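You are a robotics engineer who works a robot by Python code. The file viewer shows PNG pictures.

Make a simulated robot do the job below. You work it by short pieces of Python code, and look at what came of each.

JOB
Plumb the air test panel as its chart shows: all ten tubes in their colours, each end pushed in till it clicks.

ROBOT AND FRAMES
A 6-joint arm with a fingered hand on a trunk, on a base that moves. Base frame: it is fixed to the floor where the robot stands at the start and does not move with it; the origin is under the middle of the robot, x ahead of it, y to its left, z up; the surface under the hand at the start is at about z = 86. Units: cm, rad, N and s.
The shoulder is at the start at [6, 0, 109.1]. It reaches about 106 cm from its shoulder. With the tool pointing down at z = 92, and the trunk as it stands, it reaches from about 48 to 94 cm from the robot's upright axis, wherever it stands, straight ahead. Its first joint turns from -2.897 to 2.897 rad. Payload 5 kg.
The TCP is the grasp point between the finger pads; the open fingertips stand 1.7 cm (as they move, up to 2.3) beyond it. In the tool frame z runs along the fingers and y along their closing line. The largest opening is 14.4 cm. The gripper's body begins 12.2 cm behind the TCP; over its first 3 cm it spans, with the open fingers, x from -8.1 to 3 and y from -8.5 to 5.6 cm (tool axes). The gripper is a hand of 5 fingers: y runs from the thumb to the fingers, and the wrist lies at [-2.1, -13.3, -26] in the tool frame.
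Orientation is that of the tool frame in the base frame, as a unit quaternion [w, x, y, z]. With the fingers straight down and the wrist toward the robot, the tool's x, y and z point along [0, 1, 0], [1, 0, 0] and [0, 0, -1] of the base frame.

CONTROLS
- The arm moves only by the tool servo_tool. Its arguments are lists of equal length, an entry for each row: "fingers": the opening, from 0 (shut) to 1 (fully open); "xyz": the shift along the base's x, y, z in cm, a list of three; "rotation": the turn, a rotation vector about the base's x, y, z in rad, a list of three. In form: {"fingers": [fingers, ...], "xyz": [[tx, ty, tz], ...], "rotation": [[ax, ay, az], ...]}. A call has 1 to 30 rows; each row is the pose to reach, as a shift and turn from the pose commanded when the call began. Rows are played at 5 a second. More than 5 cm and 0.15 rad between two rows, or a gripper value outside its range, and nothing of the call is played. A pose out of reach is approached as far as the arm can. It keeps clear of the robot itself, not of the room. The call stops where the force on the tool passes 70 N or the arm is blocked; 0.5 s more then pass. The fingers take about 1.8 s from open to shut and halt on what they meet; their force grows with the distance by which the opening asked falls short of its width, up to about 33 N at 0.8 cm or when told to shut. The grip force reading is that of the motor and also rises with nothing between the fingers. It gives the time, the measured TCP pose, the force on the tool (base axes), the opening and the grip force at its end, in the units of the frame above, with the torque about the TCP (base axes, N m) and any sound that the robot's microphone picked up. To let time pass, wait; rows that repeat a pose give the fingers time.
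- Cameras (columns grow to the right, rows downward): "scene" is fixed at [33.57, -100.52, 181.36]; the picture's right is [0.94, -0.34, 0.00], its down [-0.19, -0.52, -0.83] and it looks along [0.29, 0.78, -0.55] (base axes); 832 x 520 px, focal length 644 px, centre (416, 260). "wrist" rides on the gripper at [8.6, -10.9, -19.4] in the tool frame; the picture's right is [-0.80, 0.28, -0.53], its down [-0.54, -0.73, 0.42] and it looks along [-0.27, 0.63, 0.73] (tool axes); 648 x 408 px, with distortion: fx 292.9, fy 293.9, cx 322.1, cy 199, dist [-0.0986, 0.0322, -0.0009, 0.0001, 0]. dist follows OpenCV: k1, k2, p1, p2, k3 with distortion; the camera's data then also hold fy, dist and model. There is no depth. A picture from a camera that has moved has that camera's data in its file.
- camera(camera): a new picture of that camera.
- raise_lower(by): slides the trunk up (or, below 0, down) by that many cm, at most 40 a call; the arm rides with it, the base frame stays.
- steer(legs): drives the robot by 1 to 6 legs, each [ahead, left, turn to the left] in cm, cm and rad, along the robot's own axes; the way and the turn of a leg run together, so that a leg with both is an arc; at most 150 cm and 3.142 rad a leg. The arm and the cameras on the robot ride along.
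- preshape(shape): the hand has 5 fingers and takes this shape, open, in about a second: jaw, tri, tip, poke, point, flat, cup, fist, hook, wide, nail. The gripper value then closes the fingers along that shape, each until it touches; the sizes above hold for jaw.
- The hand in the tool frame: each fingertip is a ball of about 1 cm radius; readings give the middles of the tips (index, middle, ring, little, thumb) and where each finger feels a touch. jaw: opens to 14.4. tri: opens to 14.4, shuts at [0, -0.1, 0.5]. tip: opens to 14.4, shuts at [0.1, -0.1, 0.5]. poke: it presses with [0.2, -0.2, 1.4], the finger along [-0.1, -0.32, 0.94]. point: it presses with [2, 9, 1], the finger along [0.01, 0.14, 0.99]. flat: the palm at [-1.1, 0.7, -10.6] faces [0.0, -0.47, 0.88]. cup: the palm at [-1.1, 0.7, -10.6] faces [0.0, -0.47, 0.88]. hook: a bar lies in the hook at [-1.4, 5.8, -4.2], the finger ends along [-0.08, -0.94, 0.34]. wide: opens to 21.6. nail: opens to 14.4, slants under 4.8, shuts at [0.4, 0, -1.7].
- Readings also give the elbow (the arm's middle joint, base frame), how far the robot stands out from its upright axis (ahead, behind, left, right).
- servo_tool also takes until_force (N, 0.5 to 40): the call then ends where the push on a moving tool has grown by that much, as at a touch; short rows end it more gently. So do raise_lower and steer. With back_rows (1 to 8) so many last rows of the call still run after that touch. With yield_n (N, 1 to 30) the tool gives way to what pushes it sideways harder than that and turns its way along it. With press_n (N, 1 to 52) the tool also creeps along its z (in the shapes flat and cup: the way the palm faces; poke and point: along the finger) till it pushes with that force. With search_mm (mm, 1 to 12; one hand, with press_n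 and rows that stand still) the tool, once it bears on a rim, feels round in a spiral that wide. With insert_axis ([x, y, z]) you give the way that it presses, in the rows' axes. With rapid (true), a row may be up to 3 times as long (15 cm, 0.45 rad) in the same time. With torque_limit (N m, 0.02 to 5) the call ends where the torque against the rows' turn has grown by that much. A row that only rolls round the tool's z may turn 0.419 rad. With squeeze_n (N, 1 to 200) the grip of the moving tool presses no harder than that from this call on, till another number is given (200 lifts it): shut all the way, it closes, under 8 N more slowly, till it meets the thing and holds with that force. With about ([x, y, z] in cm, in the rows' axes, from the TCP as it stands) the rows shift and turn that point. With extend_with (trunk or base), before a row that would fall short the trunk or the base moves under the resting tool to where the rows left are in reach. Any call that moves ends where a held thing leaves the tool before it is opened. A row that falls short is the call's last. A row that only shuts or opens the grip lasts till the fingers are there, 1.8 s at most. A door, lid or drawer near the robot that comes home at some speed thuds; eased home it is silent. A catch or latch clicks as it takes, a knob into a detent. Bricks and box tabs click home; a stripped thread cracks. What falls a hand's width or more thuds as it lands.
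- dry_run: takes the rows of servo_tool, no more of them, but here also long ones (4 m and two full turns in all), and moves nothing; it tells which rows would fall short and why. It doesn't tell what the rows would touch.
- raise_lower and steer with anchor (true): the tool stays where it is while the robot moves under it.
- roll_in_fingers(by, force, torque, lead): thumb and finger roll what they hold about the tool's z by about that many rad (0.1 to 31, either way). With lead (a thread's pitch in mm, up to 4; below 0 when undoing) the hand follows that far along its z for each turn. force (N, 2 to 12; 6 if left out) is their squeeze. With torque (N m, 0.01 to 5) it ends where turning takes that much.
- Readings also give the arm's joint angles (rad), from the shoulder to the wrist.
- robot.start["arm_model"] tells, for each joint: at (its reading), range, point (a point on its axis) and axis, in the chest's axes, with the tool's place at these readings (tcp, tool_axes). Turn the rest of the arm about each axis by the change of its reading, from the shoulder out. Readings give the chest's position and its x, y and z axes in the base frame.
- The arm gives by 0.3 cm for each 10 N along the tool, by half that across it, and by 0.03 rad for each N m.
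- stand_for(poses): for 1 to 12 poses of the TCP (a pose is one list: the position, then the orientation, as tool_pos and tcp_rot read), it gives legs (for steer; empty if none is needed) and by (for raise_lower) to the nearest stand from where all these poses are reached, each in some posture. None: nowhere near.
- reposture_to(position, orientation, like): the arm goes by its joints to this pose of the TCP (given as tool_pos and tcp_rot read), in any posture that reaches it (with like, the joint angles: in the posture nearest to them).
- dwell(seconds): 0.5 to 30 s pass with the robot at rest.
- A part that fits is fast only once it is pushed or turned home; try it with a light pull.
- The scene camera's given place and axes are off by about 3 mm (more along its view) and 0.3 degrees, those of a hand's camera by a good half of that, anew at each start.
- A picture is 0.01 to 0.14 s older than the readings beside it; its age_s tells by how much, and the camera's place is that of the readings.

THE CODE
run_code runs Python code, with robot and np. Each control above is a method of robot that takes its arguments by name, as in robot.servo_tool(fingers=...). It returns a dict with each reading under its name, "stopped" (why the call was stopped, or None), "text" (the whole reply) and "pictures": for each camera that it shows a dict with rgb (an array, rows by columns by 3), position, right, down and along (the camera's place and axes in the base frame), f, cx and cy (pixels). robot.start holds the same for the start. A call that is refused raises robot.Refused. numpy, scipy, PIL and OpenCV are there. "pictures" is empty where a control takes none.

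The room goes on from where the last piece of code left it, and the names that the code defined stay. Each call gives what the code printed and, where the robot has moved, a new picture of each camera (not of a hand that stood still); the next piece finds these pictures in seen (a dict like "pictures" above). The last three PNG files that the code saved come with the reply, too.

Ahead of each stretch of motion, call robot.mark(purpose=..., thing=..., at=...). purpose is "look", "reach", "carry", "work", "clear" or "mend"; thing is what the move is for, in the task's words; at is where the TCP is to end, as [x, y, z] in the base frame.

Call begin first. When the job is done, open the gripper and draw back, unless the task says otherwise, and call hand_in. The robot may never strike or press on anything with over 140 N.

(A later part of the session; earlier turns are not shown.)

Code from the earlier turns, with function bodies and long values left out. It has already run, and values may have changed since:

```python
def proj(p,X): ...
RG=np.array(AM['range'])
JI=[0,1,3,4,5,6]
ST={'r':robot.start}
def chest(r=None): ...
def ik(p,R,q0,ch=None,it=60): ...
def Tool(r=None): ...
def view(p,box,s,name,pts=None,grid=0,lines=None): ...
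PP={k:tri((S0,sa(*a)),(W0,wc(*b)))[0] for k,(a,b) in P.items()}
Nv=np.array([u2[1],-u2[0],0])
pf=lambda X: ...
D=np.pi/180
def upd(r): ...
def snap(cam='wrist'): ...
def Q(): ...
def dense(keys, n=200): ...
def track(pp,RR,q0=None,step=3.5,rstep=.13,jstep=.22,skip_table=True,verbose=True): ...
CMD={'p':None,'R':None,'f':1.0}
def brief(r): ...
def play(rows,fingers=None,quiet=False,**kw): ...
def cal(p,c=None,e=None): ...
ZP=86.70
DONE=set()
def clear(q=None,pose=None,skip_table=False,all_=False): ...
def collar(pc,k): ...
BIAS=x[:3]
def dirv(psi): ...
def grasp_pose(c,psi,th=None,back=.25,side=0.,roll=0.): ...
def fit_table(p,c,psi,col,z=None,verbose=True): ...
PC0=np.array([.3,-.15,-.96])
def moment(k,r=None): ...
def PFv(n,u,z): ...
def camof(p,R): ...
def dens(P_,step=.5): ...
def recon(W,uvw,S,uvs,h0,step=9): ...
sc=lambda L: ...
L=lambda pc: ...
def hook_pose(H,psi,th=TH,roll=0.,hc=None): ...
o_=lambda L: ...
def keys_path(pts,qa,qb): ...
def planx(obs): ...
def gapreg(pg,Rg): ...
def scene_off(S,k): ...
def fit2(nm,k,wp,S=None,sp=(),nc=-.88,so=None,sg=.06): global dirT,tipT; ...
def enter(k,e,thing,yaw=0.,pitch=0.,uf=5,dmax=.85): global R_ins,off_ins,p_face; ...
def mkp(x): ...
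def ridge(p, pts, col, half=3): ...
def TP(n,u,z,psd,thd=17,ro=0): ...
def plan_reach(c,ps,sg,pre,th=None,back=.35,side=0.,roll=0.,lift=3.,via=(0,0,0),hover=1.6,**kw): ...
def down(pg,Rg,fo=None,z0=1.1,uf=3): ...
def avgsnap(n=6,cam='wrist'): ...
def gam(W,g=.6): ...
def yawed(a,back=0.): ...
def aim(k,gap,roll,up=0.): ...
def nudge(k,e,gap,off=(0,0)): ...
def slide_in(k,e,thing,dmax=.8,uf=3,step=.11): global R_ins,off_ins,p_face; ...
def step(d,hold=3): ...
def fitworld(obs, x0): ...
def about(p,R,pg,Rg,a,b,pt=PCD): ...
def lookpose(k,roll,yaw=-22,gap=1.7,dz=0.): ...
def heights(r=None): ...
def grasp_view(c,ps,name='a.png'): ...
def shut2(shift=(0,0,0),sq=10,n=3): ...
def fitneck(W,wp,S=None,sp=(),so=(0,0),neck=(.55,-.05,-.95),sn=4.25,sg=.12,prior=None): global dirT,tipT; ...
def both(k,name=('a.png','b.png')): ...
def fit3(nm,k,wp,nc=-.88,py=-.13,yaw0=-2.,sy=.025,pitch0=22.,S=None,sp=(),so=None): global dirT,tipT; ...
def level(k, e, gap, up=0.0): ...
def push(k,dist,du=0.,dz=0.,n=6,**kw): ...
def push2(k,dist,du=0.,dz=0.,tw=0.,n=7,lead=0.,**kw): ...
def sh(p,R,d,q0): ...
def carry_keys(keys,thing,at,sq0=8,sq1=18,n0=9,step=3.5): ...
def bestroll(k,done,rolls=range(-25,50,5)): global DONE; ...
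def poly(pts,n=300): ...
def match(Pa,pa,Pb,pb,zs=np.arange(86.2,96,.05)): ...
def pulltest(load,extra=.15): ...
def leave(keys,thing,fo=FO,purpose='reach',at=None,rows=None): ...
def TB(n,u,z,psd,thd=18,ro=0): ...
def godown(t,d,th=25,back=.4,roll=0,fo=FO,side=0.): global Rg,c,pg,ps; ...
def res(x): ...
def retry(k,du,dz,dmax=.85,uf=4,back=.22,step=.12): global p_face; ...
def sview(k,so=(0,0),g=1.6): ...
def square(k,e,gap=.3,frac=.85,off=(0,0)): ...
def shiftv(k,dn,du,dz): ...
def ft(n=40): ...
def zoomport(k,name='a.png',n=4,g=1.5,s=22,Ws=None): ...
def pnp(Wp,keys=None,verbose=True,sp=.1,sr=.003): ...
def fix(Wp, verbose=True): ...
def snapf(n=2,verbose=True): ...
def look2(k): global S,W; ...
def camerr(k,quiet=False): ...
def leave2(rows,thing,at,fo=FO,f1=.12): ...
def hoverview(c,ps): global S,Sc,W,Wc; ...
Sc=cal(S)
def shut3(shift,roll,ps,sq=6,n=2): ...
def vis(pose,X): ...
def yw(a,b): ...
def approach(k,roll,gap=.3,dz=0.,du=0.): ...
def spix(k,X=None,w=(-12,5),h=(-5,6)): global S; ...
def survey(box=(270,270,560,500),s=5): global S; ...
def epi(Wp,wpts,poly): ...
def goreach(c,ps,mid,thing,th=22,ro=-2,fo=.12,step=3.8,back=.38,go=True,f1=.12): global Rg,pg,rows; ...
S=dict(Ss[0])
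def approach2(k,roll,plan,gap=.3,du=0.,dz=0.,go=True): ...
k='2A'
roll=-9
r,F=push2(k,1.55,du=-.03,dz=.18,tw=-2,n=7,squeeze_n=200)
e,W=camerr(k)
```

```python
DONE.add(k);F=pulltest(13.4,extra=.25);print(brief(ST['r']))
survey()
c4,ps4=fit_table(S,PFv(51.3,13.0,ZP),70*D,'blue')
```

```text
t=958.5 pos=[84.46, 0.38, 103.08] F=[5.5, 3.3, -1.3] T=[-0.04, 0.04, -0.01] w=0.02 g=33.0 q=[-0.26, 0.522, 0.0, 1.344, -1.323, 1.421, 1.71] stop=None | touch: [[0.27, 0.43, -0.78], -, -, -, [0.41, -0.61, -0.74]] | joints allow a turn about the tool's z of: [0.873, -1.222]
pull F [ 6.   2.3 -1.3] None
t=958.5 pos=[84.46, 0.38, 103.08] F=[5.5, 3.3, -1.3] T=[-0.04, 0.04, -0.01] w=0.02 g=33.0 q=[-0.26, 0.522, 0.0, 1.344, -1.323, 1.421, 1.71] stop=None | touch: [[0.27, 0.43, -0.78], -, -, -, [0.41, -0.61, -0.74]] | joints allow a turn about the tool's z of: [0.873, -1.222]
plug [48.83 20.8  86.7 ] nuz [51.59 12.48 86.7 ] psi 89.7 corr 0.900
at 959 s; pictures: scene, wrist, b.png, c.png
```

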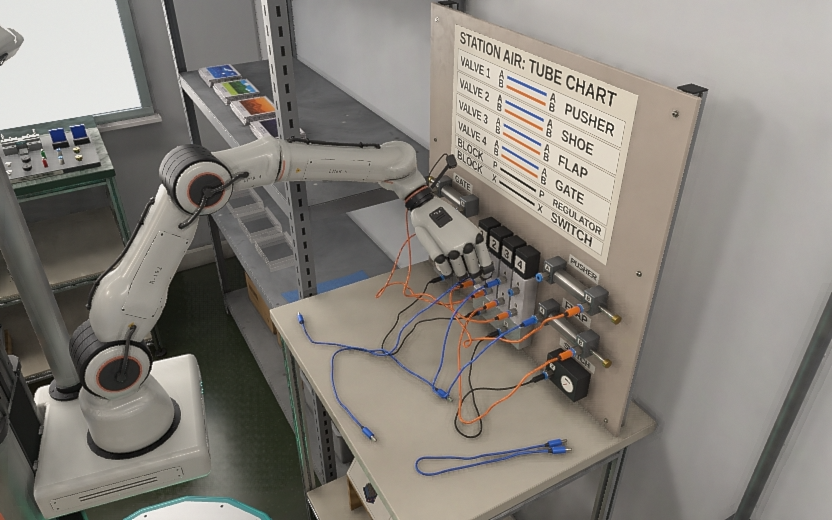

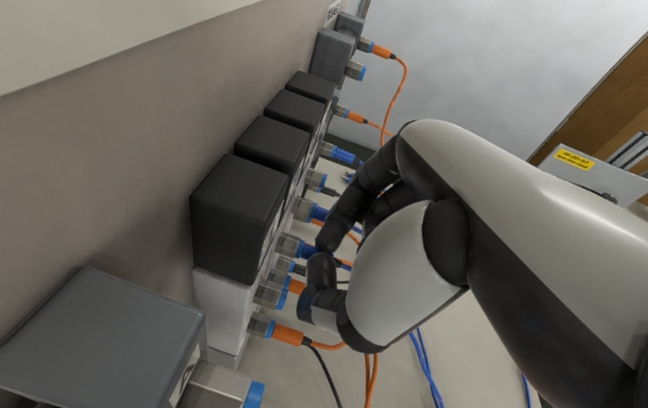

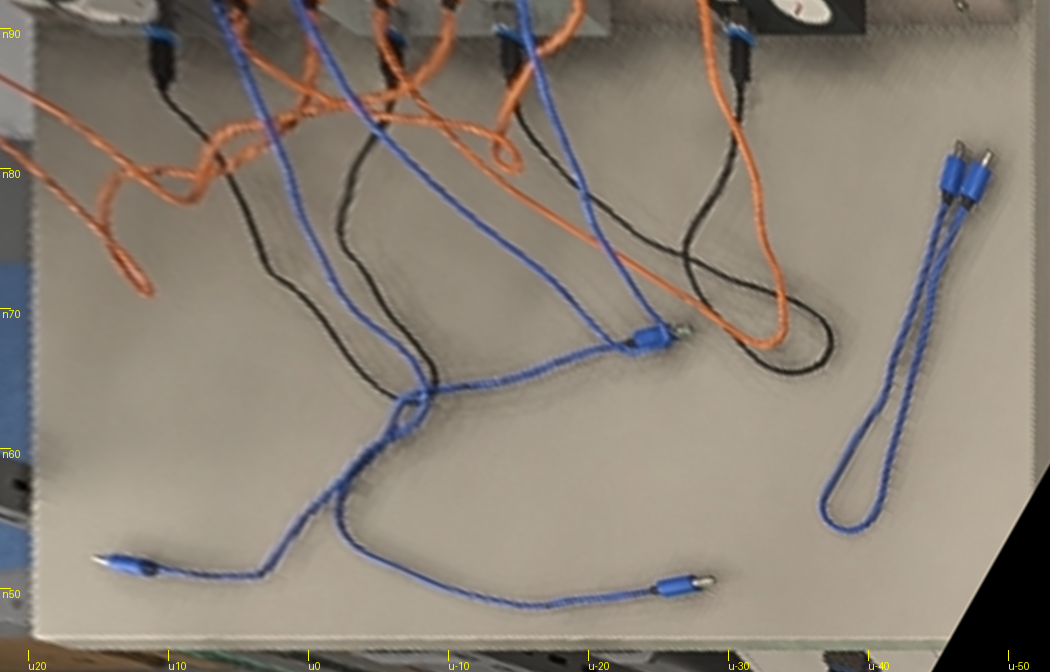

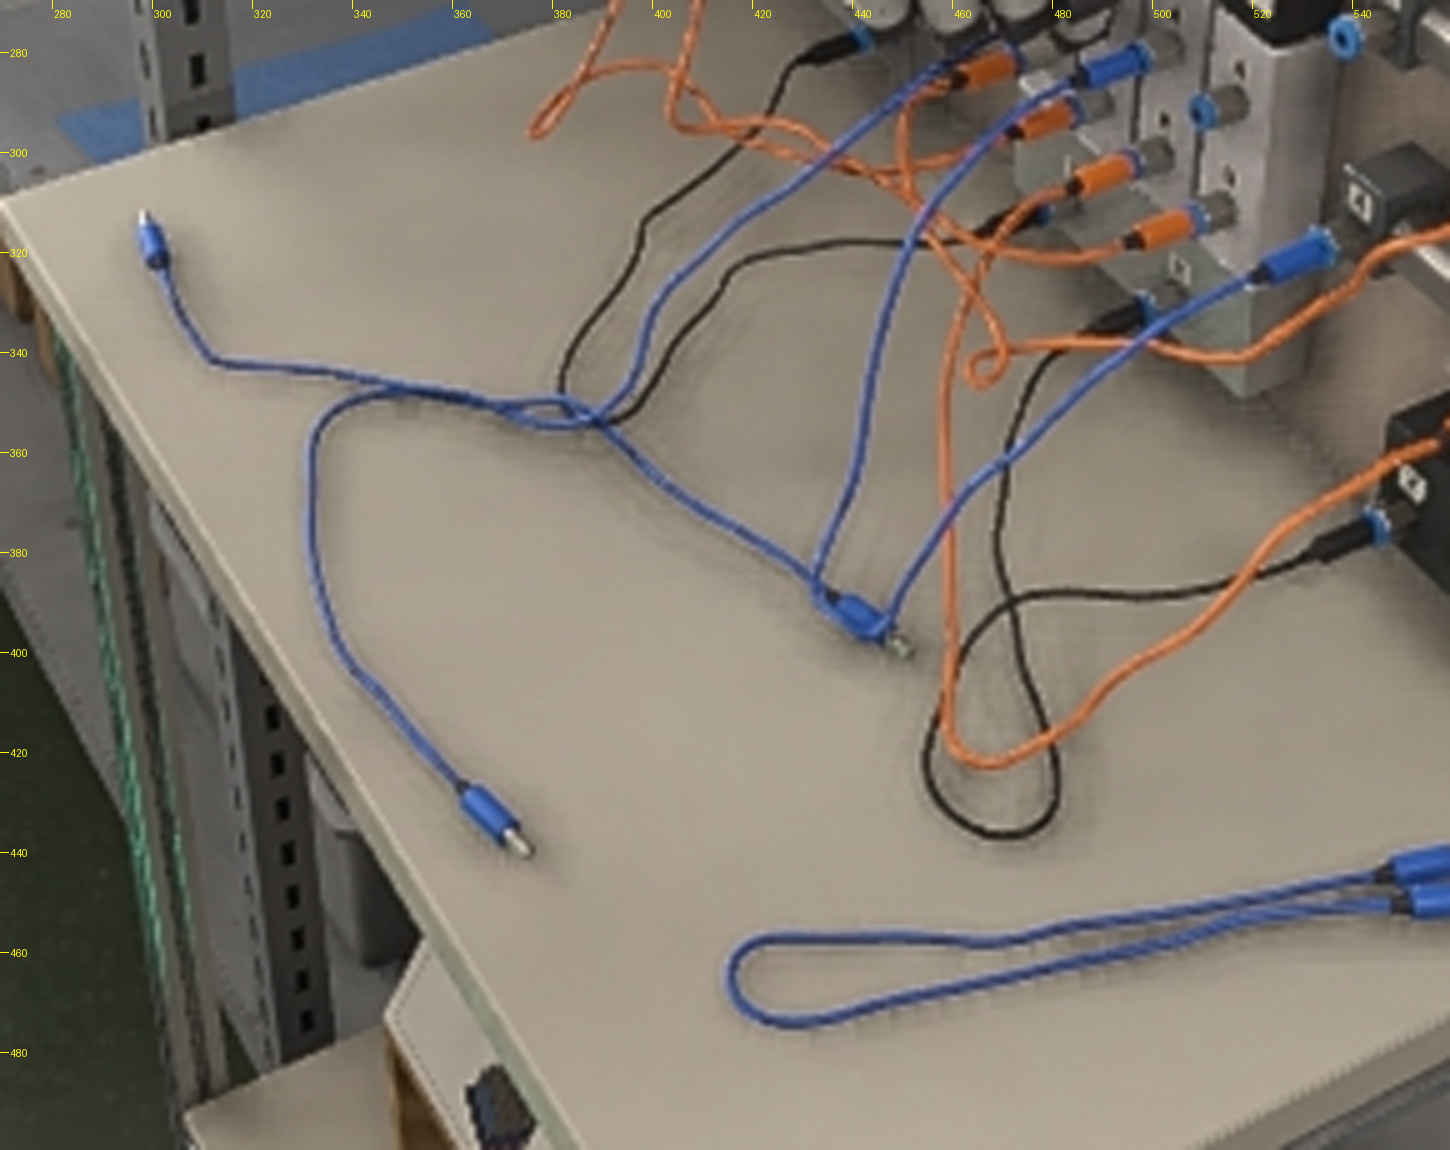

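```python
c0,C0=chest();print(c0,C0)
pg,Rg=grasp_pose(c4,ps4,22*D,back=.4,roll=-2*D)
rng=np.random.default_rng(0)
def sols(p,R,ch,n=40):
    out=[]
    for i in range(n):
        q0=np.zeros(7);q0[JI]=rng.uniform(RG[JI,0],RG[JI,1]);q0[0]=rng.uniform(-.8,.8)
        q,e=ik(p,R,q0,ch,it=80)
        if e<1e-3:
            q=(q+np.pi)%(2*np.pi)-np.pi
            if abs(q[0])<1.6 and q[3]>0 and not any(np.abs(q-o).max()<.02 for o in out): out.append(q)
    return out
lim=lambda q:min((q[JI]-RG[JI,0]).min(),(RG[JI,1]-q[JI]).min())
for dz,dx in ((0,0),(6,0),(10,0),(14,0),(0,-5),(0,-8)):
    ch=(c0+[dx,0,dz],C0)
    print('dz,dx',dz,dx)
    for q in sols(pg,Rg,ch): print('  grasp',q.round(2),'lim %.2f'%lim(q))
    for q in sols(pg+[0,0,4],Rg,ch): print('  +4   ',q.round(2),'lim %.2f'%lim(q))
    for q in sols(*aim('shoeA',-1.6,0),ch): print('  shoeA',q.round(2),'lim %.2f'%lim(q))
```

```text
[  5.92  -0.2  104.08] [[ 1. -0.  0.]
 [ 0.  1.  0.]
 [-0. -0.  1.]]
dz,dx 0 0
  grasp [-0.37 -0.18  0.    2.7  -0.26 -0.18  0.87] lim -0.14
  grasp [-0.38 -0.18  0.    2.7   2.79  0.18 -2.36] lim -0.14
  +4    [-0.37 -0.31  0.    2.67  1.31  0.05 -0.82] lim -0.11
  +4    [-0.38 -0.31  0.    2.67 -1.81 -0.05  2.36] lim -0.11
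  shoeA [-0.4   0.56  0.    1.27  2.82 -1.49 -0.57] lim 0.04
  shoeA [-0.4   0.56  0.    1.27 -1.18  1.49  1.71] lim 1.23
dz,dx 6 0
  grasp [-0.37  0.05  0.    2.71 -0.   -0.45  0.75] lim -0.15
  grasp [-0.38  0.05  0.    2.71  2.91  0.45 -2.63] lim -0.15
  +4    [-0.38 -0.11  0.    2.71  2.88  0.27 -2.49] lim -0.15
  +4    [-0.37 -0.11  0.    2.71 -0.13 -0.27  0.78] lim -0.14
  shoeA [-0.4   0.6   0.    1.35 -1.17  1.37  1.84] lim 1.16
  shoeA [-0.4   0.6   0.    1.35  2.75 -1.37 -0.52] lim 0.12
dz,dx 10 0
  grasp [-0.37  0.22  0.    2.7   0.08 -0.64  0.76] lim -0.13
  grasp [-0.38  0.22  0.    2.7   2.89  0.64 -2.71] lim -0.13
  +4    [-0.37  0.05  0.    2.71 -0.   -0.45  0.75] lim -0.15
  +4    [-0.38  0.05  0.    2.71  2.91  0.45 -2.63] lim -0.15
  shoeA [-0.4   0.64  0.    1.39  2.7  -1.3  -0.48] lim 0.17
  shoeA [-0.4   0.64  0.    1.39 -1.18  1.3   1.93] lim 1.07
dz,dx 14 0
  grasp [-0.37  0.4   0.    2.66  0.14 -0.8   0.79] lim -0.10
  grasp [-0.38  0.4   0.    2.66  2.86  0.8  -2.77] lim -0.10
  +4    [-0.38  0.22  0.    2.7   2.89  0.64 -2.71] lim -0.13
  +4    [-0.37  0.22  0.    2.7   0.08 -0.64  0.76] lim -0.13
  shoeA [-0.4   0.69  0.    1.41 -1.18  1.24  2.01] lim 0.99
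  shoeA [-0.4   0.69  0.    1.42  2.65 -1.24 -0.44] lim 0.22
dz,dx 0 -5
  grasp [-0.31 -0.05  0.    2.57 -0.51 -0.19  1.08] lim -0.00
  grasp [-0.31 -0.05  0.    2.57  2.54  0.2  -2.16] lim -0.01
  +4    [-0.31 -0.16  0.    2.55  1.62  0.1  -1.2 ] lim 0.02
  +4    [-0.31 -0.16  0.    2.55 -1.47 -0.1   2.  ] lim 0.02
  shoeA [-0.37  0.72  0.    1.01  2.87 -1.55 -0.63] lim -0.00
  shoeA [-0.37  0.72  0.    1.01 -1.19  1.55  1.59] lim 0.97
dz,dx 0 -8
  grasp [-0.28  0.02  0.    2.49 -0.64 -0.2   1.19] lim 0.08
  grasp [-0.28  0.02  0.    2.49  2.4   0.2  -2.05] lim 0.08
  +4    [-0.28 -0.08  0.    2.47  1.59  0.13 -1.2 ] lim 0.10
  +4    [-0.28 -0.08  0.    2.47 -1.49 -0.13  2.01] lim 0.10
  shoeA [-0.35  0.85  0.    0.8  -1.2   1.62  1.5 ] lim 0.77
  shoeA [-0.35  0.85  0.    0.8   2.91 -1.62 -0.67] lim -0.05
at 959 s; pictures: none, as the robot has not moved
```

```python
q_now=Q()
for dx,dz in ((-8,-10),(-8,-5),(-10,-5),(-10,0),(-8,6),(-7,10),(-6,14)):
    ch=(c0+[dx,0,dz],C0)
    print('dx,dz',dx,dz)
    for h in (0,3,8):
        print('  grasp+%d'%h,[ (q.round(2).tolist(),round(lim(q),2)) for q in sols(pg+[0,0,h],Rg,ch,14)])
    for kk,ro in (('shoeA',0),('1A',-8),('4A',20),('pushA',0),('gateA',0)):
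        o=[]
        for ps_ in (aim(kk,-1.6,ro),lookpose(kk,ro,-22,2.0)):
            q,e=ik(*ps_,q_now,ch);o.append((q[[3,5]].round(2).tolist(),round(e,3)))
        print('   ',kk,o)
```

```text
dx,dz -8 -10
  grasp+0 [([-0.28, -0.21, 0.0, 2.41, -2.53, -0.24, 3.12], np.float64(-0.12)), ([-0.28, -0.21, 0.0, 2.41, 0.49, 0.24, -0.15], np.float64(0.16))]
  grasp+3 [([-0.28, -0.26, 0.0, 2.37, 0.31, 0.33, -0.01], np.float64(0.2)), ([-0.28, -0.26, 0.0, 2.37, -2.67, -0.33, -2.98], np.float64(0.02))]
  grasp+8 [([-0.28, -0.32, 0.0, 2.29, 0.15, 0.49, 0.09], np.float64(0.28)), ([-0.28, -0.32, 0.0, 2.29, -2.75, -0.49, -2.81], np.float64(0.11))]
    shoeA [([0.27, 2.01], np.float64(0.003)), ([0.57, 2.19], np.float64(0.124))]
    1A [([0.5, 1.82], np.float64(0.0)), ([0.57, 2.2], np.float64(0.11))]
    4A [([-0.17, 2.15], np.float64(0.084)), ([0.23, 2.11], np.float64(0.077))]
    pushA [([-0.18, 2.01], np.float64(0.157)), ([0.54, 1.95], np.float64(0.231))]
    gateA [([0.54, 1.95], np.float64(0.167)), ([0.57, 2.2], np.float64(0.341))]
dx,dz -8 -5
  grasp+0 [([-0.28, -0.11, 0.0, 2.46, 1.31, 0.13, -0.92], np.float64(0.11)), ([-0.28, -0.11, 0.0, 2.46, -1.77, -0.13, 2.29], np.float64(0.11))]
  grasp+3 [([-0.28, -0.17, 0.0, 2.43, -2.35, -0.19, 2.9], np.float64(0.1)), ([-0.28, -0.17, 0.0, 2.43, 0.7, 0.19, -0.33], np.float64(0.14))]
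  grasp+8 [([-0.28, -0.26, 0.0, 2.37, 0.31, 0.33, -0.01], np.float64(0.2)), ([-0.28, -0.26, 0.0, 2.37, -2.67, -0.33, -2.98], np.float64(0.02))]
    shoeA [([0.64, 1.76], np.float64(0.0)), ([-0.17, 2.64], np.float64(0.049))]
    1A [([0.74, 1.67], np.float64(0.0)), ([-0.16, 2.56], np.float64(0.043))]
    4A [([0.27, 1.81], np.float64(0.053)), ([0.53, 1.85], np.float64(0.0))]
    pushA [([0.27, 1.73], np.float64(0.122)), ([0.54, 1.91], np.float64(0.145))]
    gateA [([0.54, 1.91], np.float64(0.081)), ([0.57, 2.2], np.float64(0.22))]
dx,dz -10 -5
  grasp+0 [([-0.27, -0.05, 0.0, 2.4, -1.77, -0.14, 2.29], np.float64(0.16)), ([-0.27, -0.05, 0.0, 2.4, 1.3, 0.14, -0.93], np.float64(0.16))]
  grasp+3 [([-0.27, -0.11, 0.0, 2.38, 0.75, 0.19, -0.4], np.float64(0.19)), ([-0.27, -0.11, 0.0, 2.38, -2.3, -0.19, 2.84], np.float64(0.16))]
  grasp+8 [([-0.27, -0.2, 0.0, 2.32, -2.62, -0.33, -3.03], np.float64(-0.03)), ([-0.27, -0.2, 0.0, 2.32, 0.35, 0.33, -0.06], np.float64(0.25))]
    shoeA [([0.25, 1.93], np.float64(0.0)), ([0.54, 2.13], np.float64(0.115))]
    1A [([0.51, 1.74], np.float64(0.0)), ([0.54, 2.14], np.float64(0.108))]
    4A [([-0.18, 2.06], np.float64(0.075)), ([-0.14, 2.26], np.float64(0.028))]
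    pushA [([0.57, 1.55], np.float64(0.152)), ([0.54, 1.89], np.float64(0.207))]
    gateA [([0.54, 1.88], np.float64(0.139)), ([0.54, 2.18], np.float64(0.288))]
dx,dz -10 0
  grasp+0 [([-0.27, 0.07, 0.0, 2.43, 2.31, 0.2, -1.97], np.float64(0.13)), ([-0.27, 0.07, 0.0, 2.43, -0.73, -0.2, 1.27], np.float64(0.13))]
  grasp+3 [([-0.27, -0.01, 0.0, 2.42, -1.28, -0.14, 1.8], np.float64(0.15)), ([-0.27, -0.01, 0.0, 2.42, 1.79, 0.14, -1.42], np.float64(0.15))]
  grasp+8 [([-0.27, -0.11, 0.0, 2.38, 0.75, 0.19, -0.4], np.float64(0.19)), ([-0.27, -0.11, 0.0, 2.38, -2.29, -0.19, 2.84], np.float64(0.16))]
    shoeA [([0.61, 1.69], np.float64(0.0)), ([0.4, 2.17], np.float64(0.065))]
    1A [([0.71, 1.61], np.float64(0.0)), ([-0.19, 2.46], np.float64(0.054))]
    4A [([0.14, 1.8], np.float64(0.054)), ([0.54, 1.76], np.float64(0.0))]
    pushA [([0.54, 1.51], np.float64(0.084)), ([0.54, 1.85], np.float64(0.135))]
    gateA [([0.54, 1.83], np.float64(0.065)), ([0.54, 2.17], np.float64(0.19))]
dx,dz -8 6
  grasp+0 [([-0.28, 0.2, 0.0, 2.5, -0.24, -0.39, 0.87], np.float64(0.07)), ([-0.28, 0.2, 0.0, 2.5, 2.71, 0.39, -2.47], np.float64(0.07))]
  grasp+3 [([-0.28, 0.11, 0.0, 2.5, -0.38, -0.29, 0.97], np.float64(0.07)), ([-0.28, 0.11, 0.0, 2.5, 2.62, 0.29, -2.32], np.float64(0.07))]
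  grasp+8 [([-0.28, -0.03, 0.0, 2.48, 2.1, 0.15, -1.72], np.float64(0.09)), ([-0.28, -0.03, 0.0, 2.48, -0.97, -0.15, 1.5], np.float64(0.09))]
    shoeA [([0.92, 1.49], np.float64(0.0)), ([0.64, 2.0], np.float64(0.0))]
    1A [([0.98, 1.45], np.float64(0.0)), ([0.64, 2.01], np.float64(0.0))]
    4A [([0.77, 1.35], np.float64(0.0)), ([0.92, 1.46], np.float64(0.0))]
    pushA [([0.61, 1.43], np.float64(0.0)), ([0.34, 1.91], np.float64(0.0))]
    gateA [([0.68, 1.73], np.float64(0.0)), ([-0.15, 2.61], np.float64(0.035))]
dx,dz -7 10
  grasp+0 [([-0.29, 0.32, 0.0, 2.51, -0.09, -0.54, 0.81], np.float64(0.06)), ([-0.29, 0.32, 0.0, 2.51, 2.77, 0.54, -2.61], np.float64(0.05))]
  grasp+3 [([-0.29, 0.22, 0.0, 2.52, 2.75, 0.44, -2.53], np.float64(0.04)), ([-0.29, 0.22, 0.0, 2.52, -0.17, -0.43, 0.84], np.float64(0.04))]
  grasp+8 [([-0.29, 0.06, 0.0, 2.52, -0.41, -0.26, 0.99], np.float64(0.04)), ([-0.29, 0.06, 0.0, 2.52, 2.6, 0.26, -2.28], np.float64(0.04))]
    shoeA [([1.04, 1.4], np.float64(0.0)), ([0.8, 1.86], np.float64(0.0))]
    1A [([1.09, 1.37], np.float64(0.0)), ([0.81, 1.89], np.float64(0.0))]
    4A [([0.93, 1.21], np.float64(0.0)), ([1.05, 1.33], np.float64(0.0))]
    pushA [([0.84, 1.28], np.float64(0.0)), ([0.7, 1.69], np.float64(0.0))]
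    gateA [([0.88, 1.59], np.float64(0.0)), ([0.57, 2.13], np.float64(0.0))]
dx,dz -6 14
  grasp+0 [([-0.3, 0.45, 0.0, 2.51, 2.79, 0.69, -2.71], np.float64(0.06)), ([-0.3, 0.45, 0.0, 2.51, 0.0, -0.69, 0.79], np.float64(0.06))]
  grasp+3 [([-0.3, 0.34, 0.0, 2.53, 2.79, 0.59, -2.65], np.float64(0.03)), ([-0.3, 0.34, 0.0, 2.53, -0.05, -0.59, 0.79], np.float64(0.03))]
  grasp+8 [([-0.3, 0.17, 0.0, 2.55, 2.76, 0.41, -2.51], np.float64(0.01)), ([-0.3, 0.17, 0.0, 2.55, -0.18, -0.41, 0.84], np.float64(0.01))]
    shoeA [([1.13, 1.32], np.float64(0.0)), ([0.92, 1.76], np.float64(0.0))]
    1A [([1.18, 1.3], np.float64(0.0)), ([0.92, 1.8], np.float64(0.0))]
    4A [([1.05, 1.08], np.float64(0.0)), ([1.16, 1.22], np.float64(0.0))]
    pushA [([0.99, 1.16], np.float64(0.0)), ([0.88, 1.56], np.float64(0.0))]
    gateA [([1.02, 1.49], np.float64(0.0)), ([0.78, 1.97], np.float64(0.0))]
at 959 s; pictures: none, as the robot has not moved
```

```python
p,R=Tool();zt=R[:,2]
keys=[(p,R),(p-1.3*zt-.4*Nv,R),(p-2.8*zt-2.6*Nv,R),(p-3.5*zt-4.5*Nv,R)]
rows,info=track(*dense(keys),step=3.0)
print([clear(pose=(rows[-1][0]+[0,0,h],R),skip_table=True) for h in (0,4,8,12)])
robot.mark(purpose='clear',thing='tube end in valve 2 A',at=rows[-1][0].tolist());CMD['p']=None
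r=play([(p+.05*Nv,R)]*3+rows,[.03,.09,.12]+[.12]*len(rows))
assert not r['stopped']
robot.mark(purpose='reach',thing='other end of the valve 2 blue tube',at=(Tool()[0]+[-7,0,12]).tolist())
r=upd(robot.raise_lower(by=12));CMD['p']=None;CMD['R']=None;print(brief(r),chest()[0])
r=upd(robot.steer(legs=[[-7,0,0]]));CMD['p']=None;CMD['R']=None;print(brief(r),chest());print(r['text'][:600])
print(BIAS)
```

```text
{'ok': True, 'n': 5, 'lim': 1.04, 'minj6': 1.42, 'clear': (0.8, '2A:idx'), 'qend': array([-0.28,  0.34,  0.  ,  1.52, -1.33,  1.44,  1.72])}
[(5.0, '2A:idx'), (8.0, '2A:idx'), (8.5, 'parts:thb'), (9.3, 'panel:cam')]
t=962.1 pos=[78.52, -0.1, 106.43] F=[-0.3, 0.1, -0.1] T=[-0.01, 0.0, 0.0] w=1.69 g=0.1 q=[-0.278, 0.333, 0.0, 1.536, -1.33, 1.435, 1.724] stop=None | joints allow a turn about the tool's z of: [2.443, -1.222]
t=964.1 pos=[78.53, -0.16, 118.24] F=[-0.5, 0.5, -0.5] T=[0.04, 0.0, -0.02] w=1.69 g=0.1 q=[-0.278, 0.339, 0.0, 1.534, -1.328, 1.436, 1.723] stop=None |  [  5.84  -0.09 116.14]
t=965.5 pos=[71.56, -0.09, 118.37] F=[-0.4, -0.6, 1.4] T=[0.0, -0.03, 0.03] w=1.69 g=0.0 q=[-0.278, 0.339, 0.0, 1.534, -1.328, 1.438, 1.723] stop=None |  (array([ -1.  ,  -0.11, 116.26]), array([[ 1.,  0.,  0.],
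       [ 0.,  1.,  0.],
       [-0., -0.,  1.]]))
time_s: 965.5
tool_pos: [71.56, -0.09, 118.37]
tcp_rot: [0.063, 0.979, 0.074, 0.18]
ft_force: [-0.4, -0.6, 1.4]
wrist_torque: [0.0, -0.03, 0.03]
width: 1.69
grip_force: 0.0
shape: nail
fingertips: [[0.39, 1.89, -1.49], [-1.2, -0.49, -6.66], [-3.41, -0.96, -7.9], [-5.11, -1.12, -8.8], [0.27, -2.05, -1.74]]
joint angles: [-0.278, 0.339, 0.0, 1.534, -1.328, 1.438, 1.723]
elbow: [19.62, 4.22, 148.21]
trunk travel left (down, up): [-57.0, 2.0]
robot x, y, heading: [-1.25, -0.0, 0.001]
stands out: [74.1, 31.9, 31.9, 31.9]
chest position: [-1.0, -0.11, 116.26]
chest axes: [[1.0, 0.0, -0.001], [0.0, 1
[0.15 0.11 0.03]
at 965 s; pictures: scene, wrist
```

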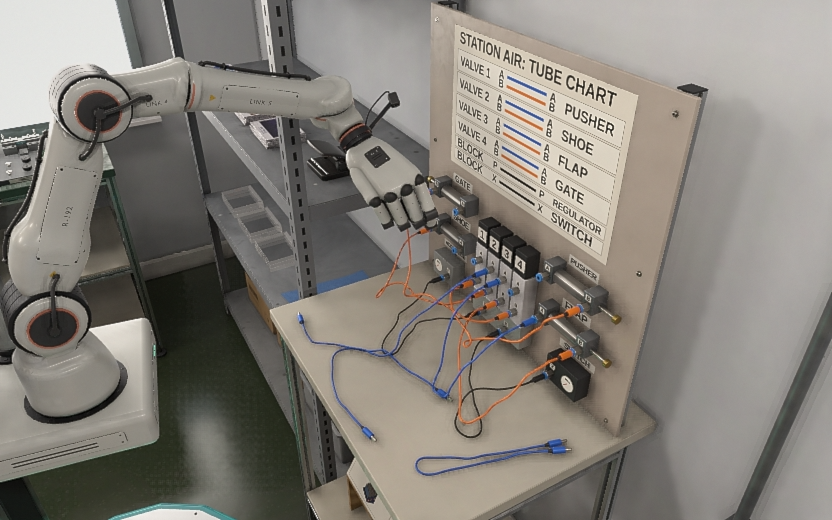

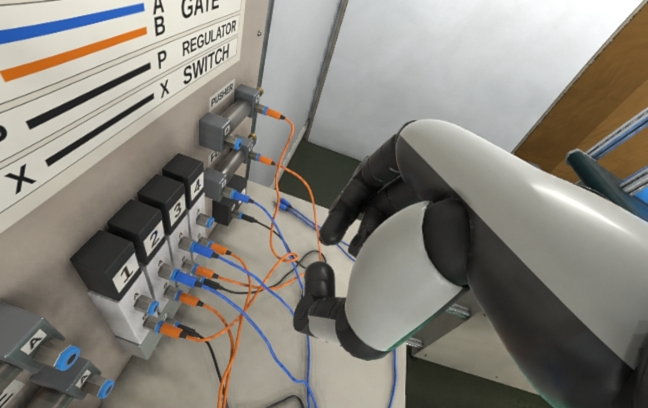

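```python
W=snap();Wc=cal(W)
view(W,(40,130,290,408),4,'a.png',None,20,sum([collar(Wc,kk) for kk in PP],[]))
survey()
c,ps=fit_table(S,c4,ps4,'blue')
p,R=Tool()
for via,lift in (((0,0,0),3),((3,-3,0),3),((5,-2,0),0)):
    out,pg,Rg=plan_reach(c,ps,-1,[(p,R)],22*D,back=.38,roll=-2*D,hover=2.2,lift=lift,via=via,minlim=0)
    print(via,out is not None)
```

```text
plug [48.83 20.8  86.7 ] nuz [51.59 12.48 86.7 ] psi 89.8 corr 0.904
at grasp [-0.29  0.4   0.    2.5  -0.05 -0.61  0.8 ] [(1.2, 'table:thb2'), (11.0, 'post:idx')]
{'ok': True, 'n': 18, 'lim': 0.04, 'minj6': 0.0, 'clear': (3.4, 'table:thb2'), 'qend': array([-0.29,  0.32,  0.  ,  2.51, -0.1 , -0.54,  0.81])}
(0, 0, 0) True
at grasp [-0.29  0.4   0.    2.5  -0.05 -0.61  0.8 ] [(1.2, 'table:thb2'), (11.0, 'post:idx')]
{'ok': True, 'n': 20, 'lim': 0.04, 'minj6': 0.0, 'clear': (3.4, 'table:thb2'), 'qend': array([-0.29,  0.32,  0.  ,  2.51, -0.1 , -0.54,  0.81])}
(3, -3, 0) True
at grasp [-0.29  0.4   0.    2.5  -0.05 -0.61  0.8 ] [(1.2, 'table:thb2'), (11.0, 'post:idx')]
{'ok': True, 'n': 17, 'lim': 0.04, 'minj6': 0.0, 'clear': (3.4, 'table:thb2'), 'qend': array([-0.29,  0.32,  0.  ,  2.51, -0.1 , -0.54,  0.81])}
(5, -2, 0) True
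at 965 s; pictures: a.png, b.png, c.png
```

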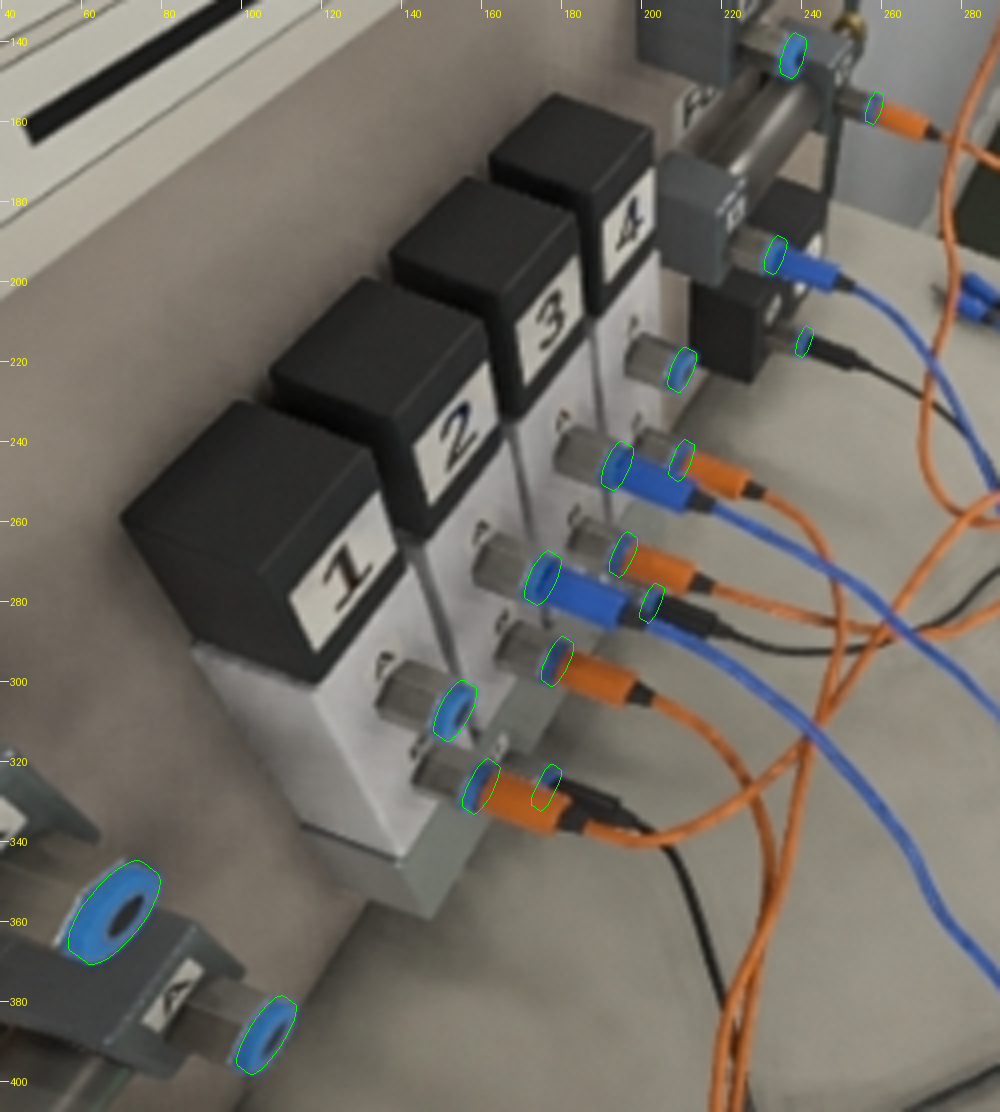

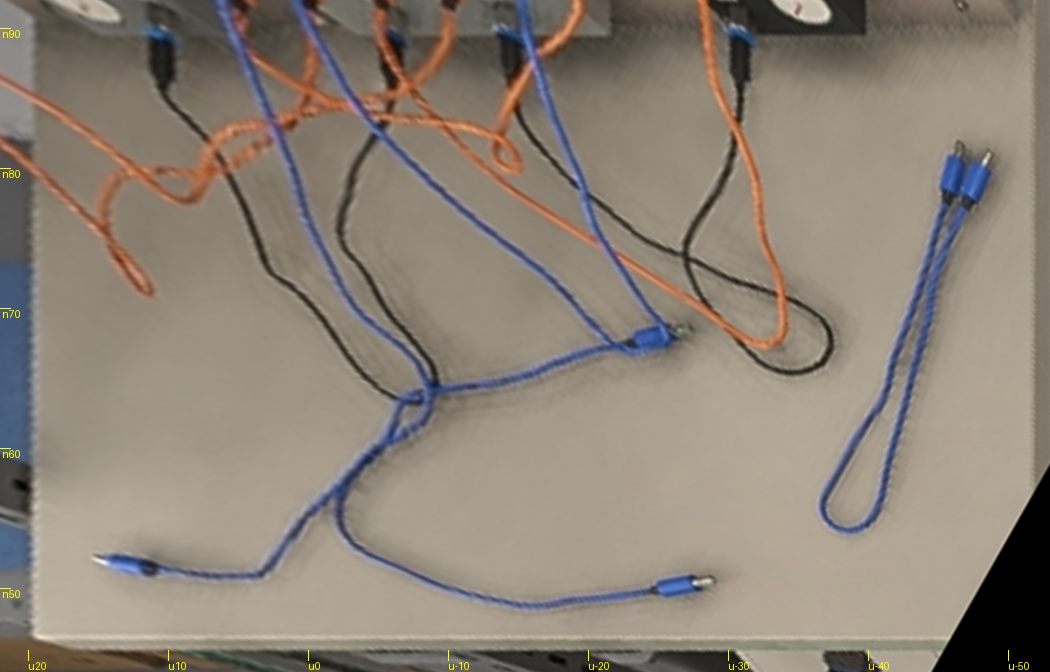

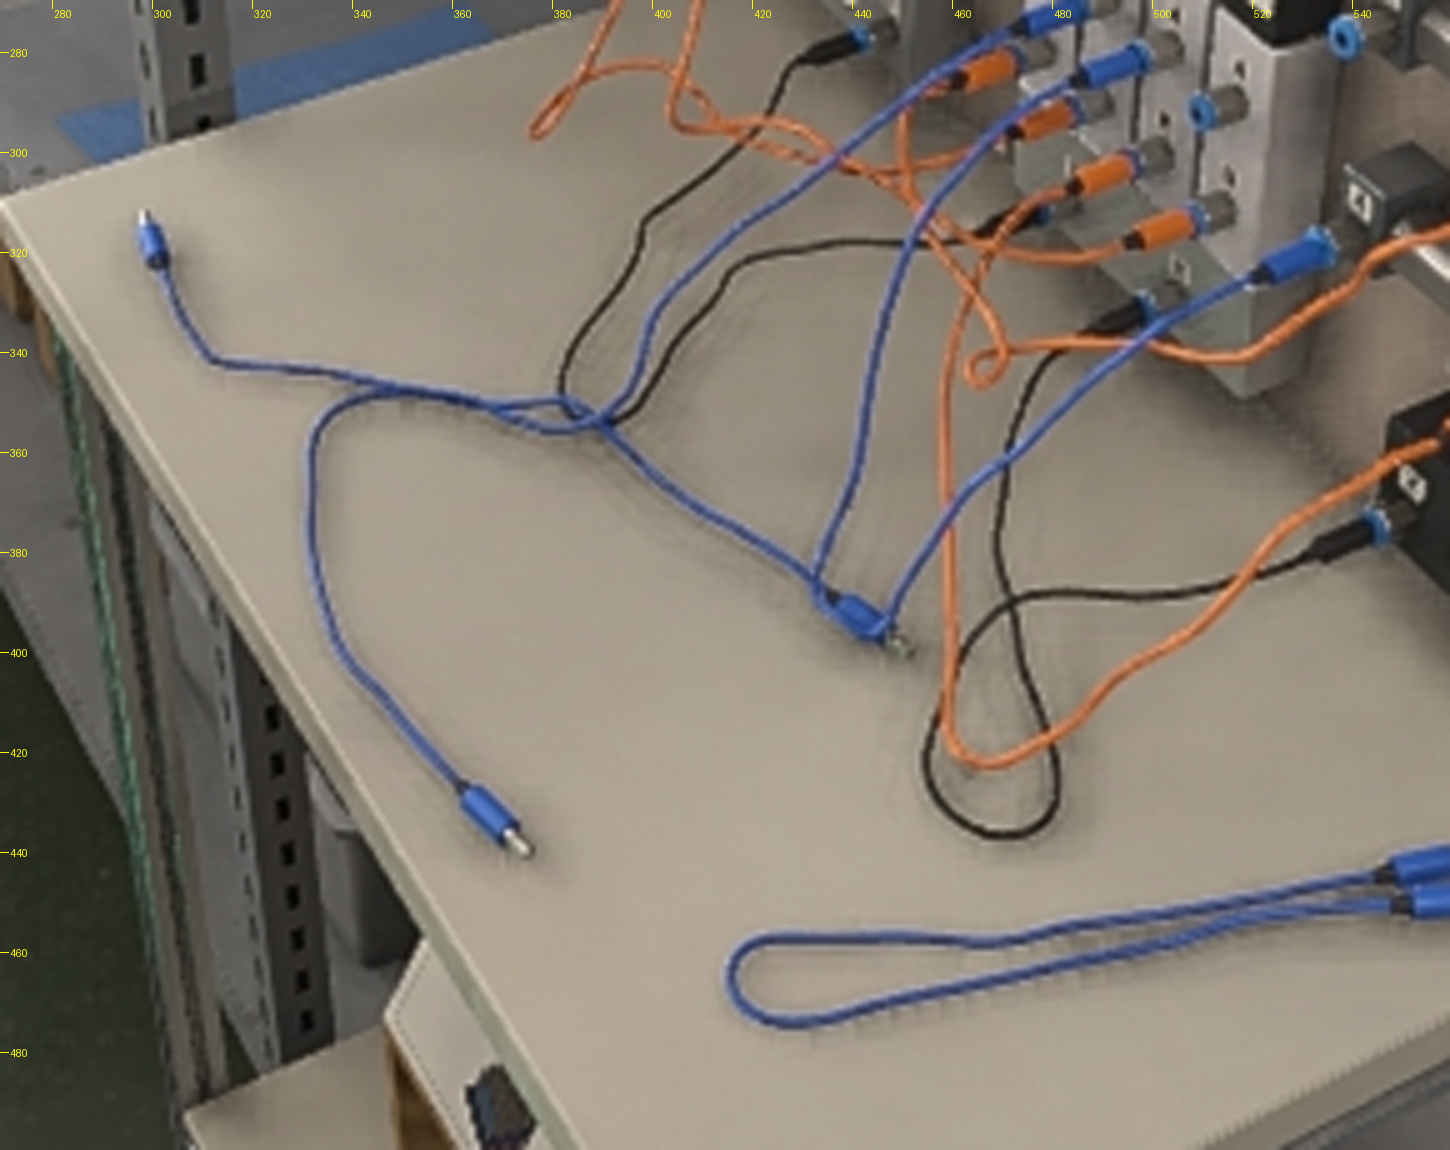

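```python
out,pg,Rg=plan_reach(c,ps,-1,[(p,R)],22*D,back=.38,roll=-2*D,hover=2.2,lift=0,via=(3,-1,0),minlim=0)
rows,info=out
print([pf(a+b@PC0).round(0).tolist() for a,b in rows])
robot.mark(purpose='reach',thing='other end of the valve 2 blue tube',at=pg.tolist())
r=play(rows,.12);hoverview(c,ps)
```

```text
at grasp [-0.29  0.4   0.    2.5  -0.05 -0.61  0.8 ] [(1.2, 'table:thb2'), (11.0, 'post:idx')]
{'ok': True, 'n': 17, 'lim': 0.04, 'minj6': 0.0, 'clear': (3.4, 'table:thb2'), 'qend': array([-0.29,  0.32,  0.  ,  2.51, -0.1 , -0.54,  0.81])}
[[70.0, -11.0, 119.0], [70.0, -10.0, 117.0], [69.0, -9.0, 115.0], [68.0, -7.0, 113.0], [67.0, -6.0, 111.0], [66.0, -4.0, 109.0], [65.0, -2.0, 107.0], [63.0, -1.0, 105.0], [62.0, 1.0, 103.0], [60.0, 3.0, 101.0], [58.0, 5.0, 99.0], [57.0, 6.0, 98.0], [55.0, 8.0, 96.0], [53.0, 10.0, 95.0], [51.0, 12.0, 92.0], [51.0, 12.0, 90.0], [51.0, 12.0, 89.0]]
t=969.3 pos=[48.8, 20.32, 87.88] F=[-0.2, 0.1, -0.1] T=[-0.04, 0.02, -0.02] w=1.69 g=0.0 q=[-0.291, 0.312, 0.0, 2.517, -0.089, -0.539, 0.799] stop=None | joints allow a turn about the tool's z of: [0.175, -4.189]
at 969 s; pictures: scene, wrist, a.png, b.png
```

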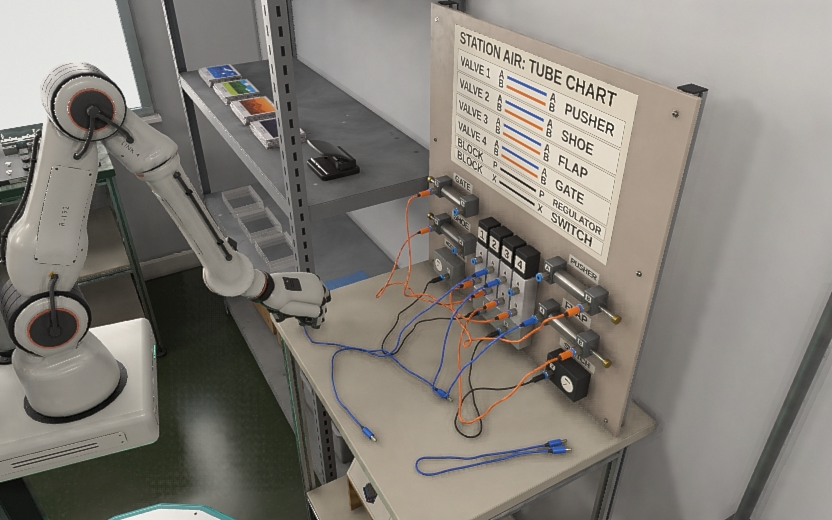

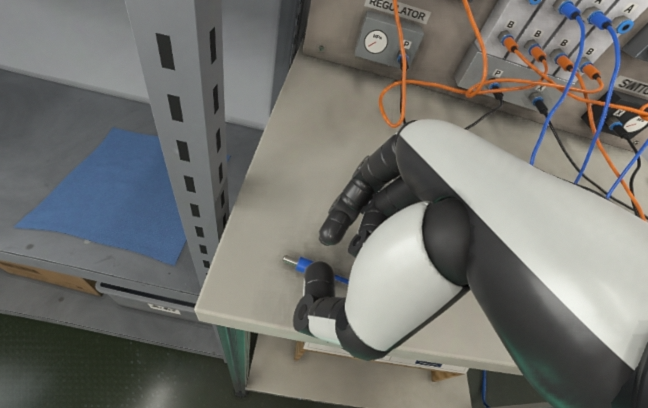

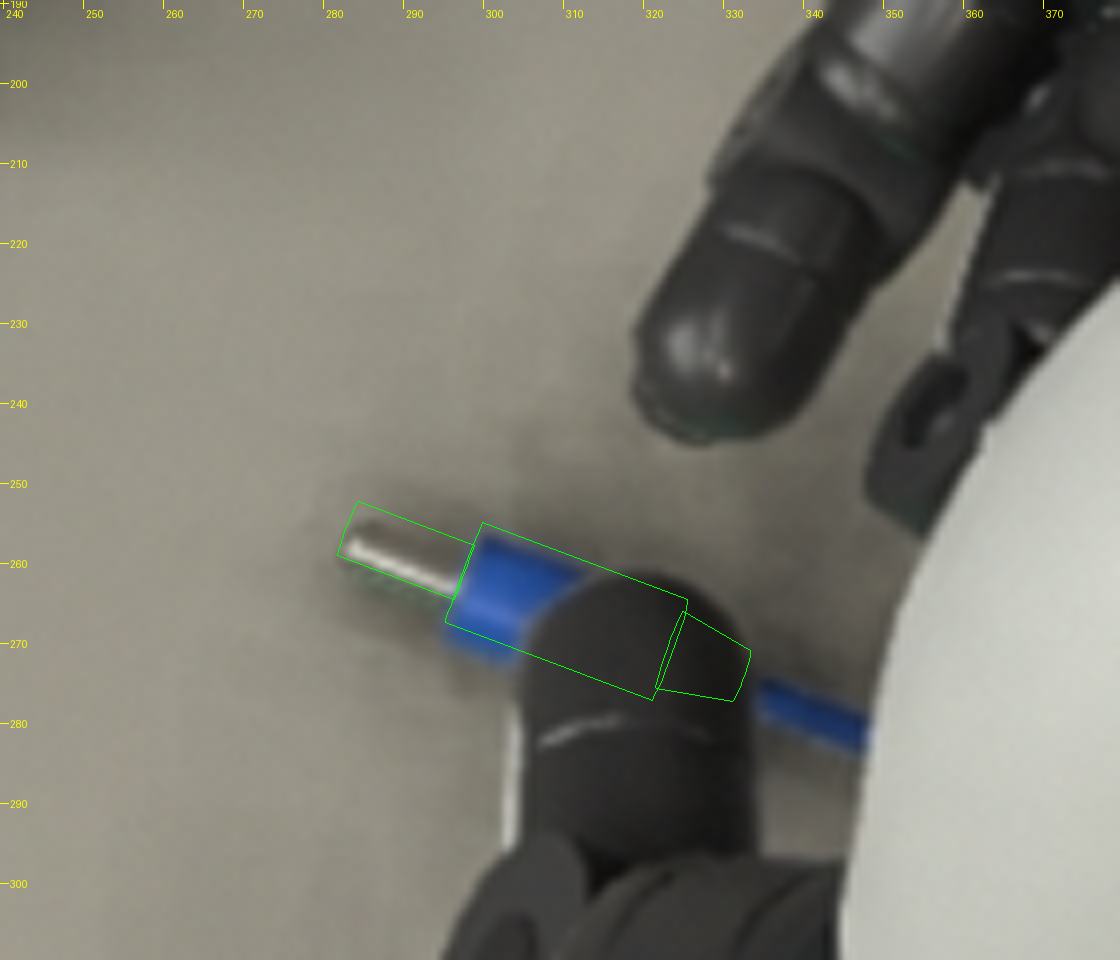

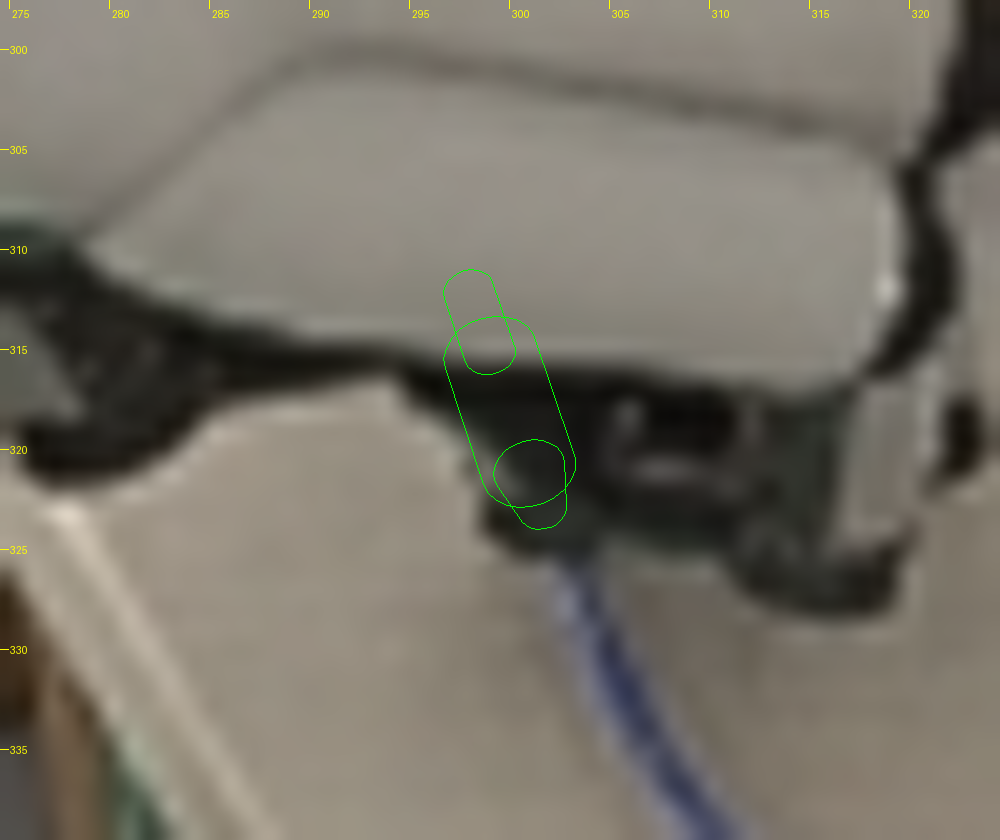

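```python
t0=c+2.45*dirv(ps)
t,d=fitworld([(Wc,0,(282.8,257.6),.5),(Wc,1.3,(297.0,263.1),.6),(Wc,4.65,(335,276.6),1.2),(Sc,0,proj(Sc,t0),.5),(Sc,3.6,proj(Sc,t0-3.6*dirv(ps)),.5)],[*t0,ps,0])
robot.mark(purpose='reach',thing='blue tube end for SHOE A',at=(t-2.45*d).tolist())
W=godown(t,d,th=22,back=.4,fo=.12,roll=-2,side=.05)
```

```text
tip [51.87 14.89 86.61] centre [51.48 12.47 86.64] psi,pitch down [90.2  0.7] res [-0.2 -0.2  0.4 -0.5 -0.1 -0.3 -0.9  0.9 -0.7  0.6]
cmd-cam [ 0.21  0.12 -0.12]
t=971.6 pos=[48.68, 20.38, 85.58] F=[-0.4, 0.7, 0.9] T=[0.02, 0.02, -0.01] w=1.71 g=0.1 q=[-0.286, 0.394, 0.0, 2.501, -0.061, -0.613, 0.796] stop=stopped in row 8: the force on the tool changed by as much as was asked; the commanded pose now lies on the row's line, as far along as the tool got | touch: [-, -, -, -, [-0.42, -2.4, -0.64]] | joints allow a turn about the tool's z of: [0.349, -4.189] | stopped in row 8: the force on the tool changed by as much as was asked; the commanded pose now lies on the row's line, as far along as the tool got
ball heights [1.08, 1.12]
centre in tool [ 0.77 -0.22 -0.79] dir [ 0.92 -0.    0.38] back 0.50 [[0.39, 1.89, -1.49], [-1.2, -0.49, -6.66], [-3.41, -0.96, -7.9], [-5.11, -1.12, -8.8], [0.27, -2.05, -1.74]]
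at 972 s; pictures: scene, wrist, a.png
```

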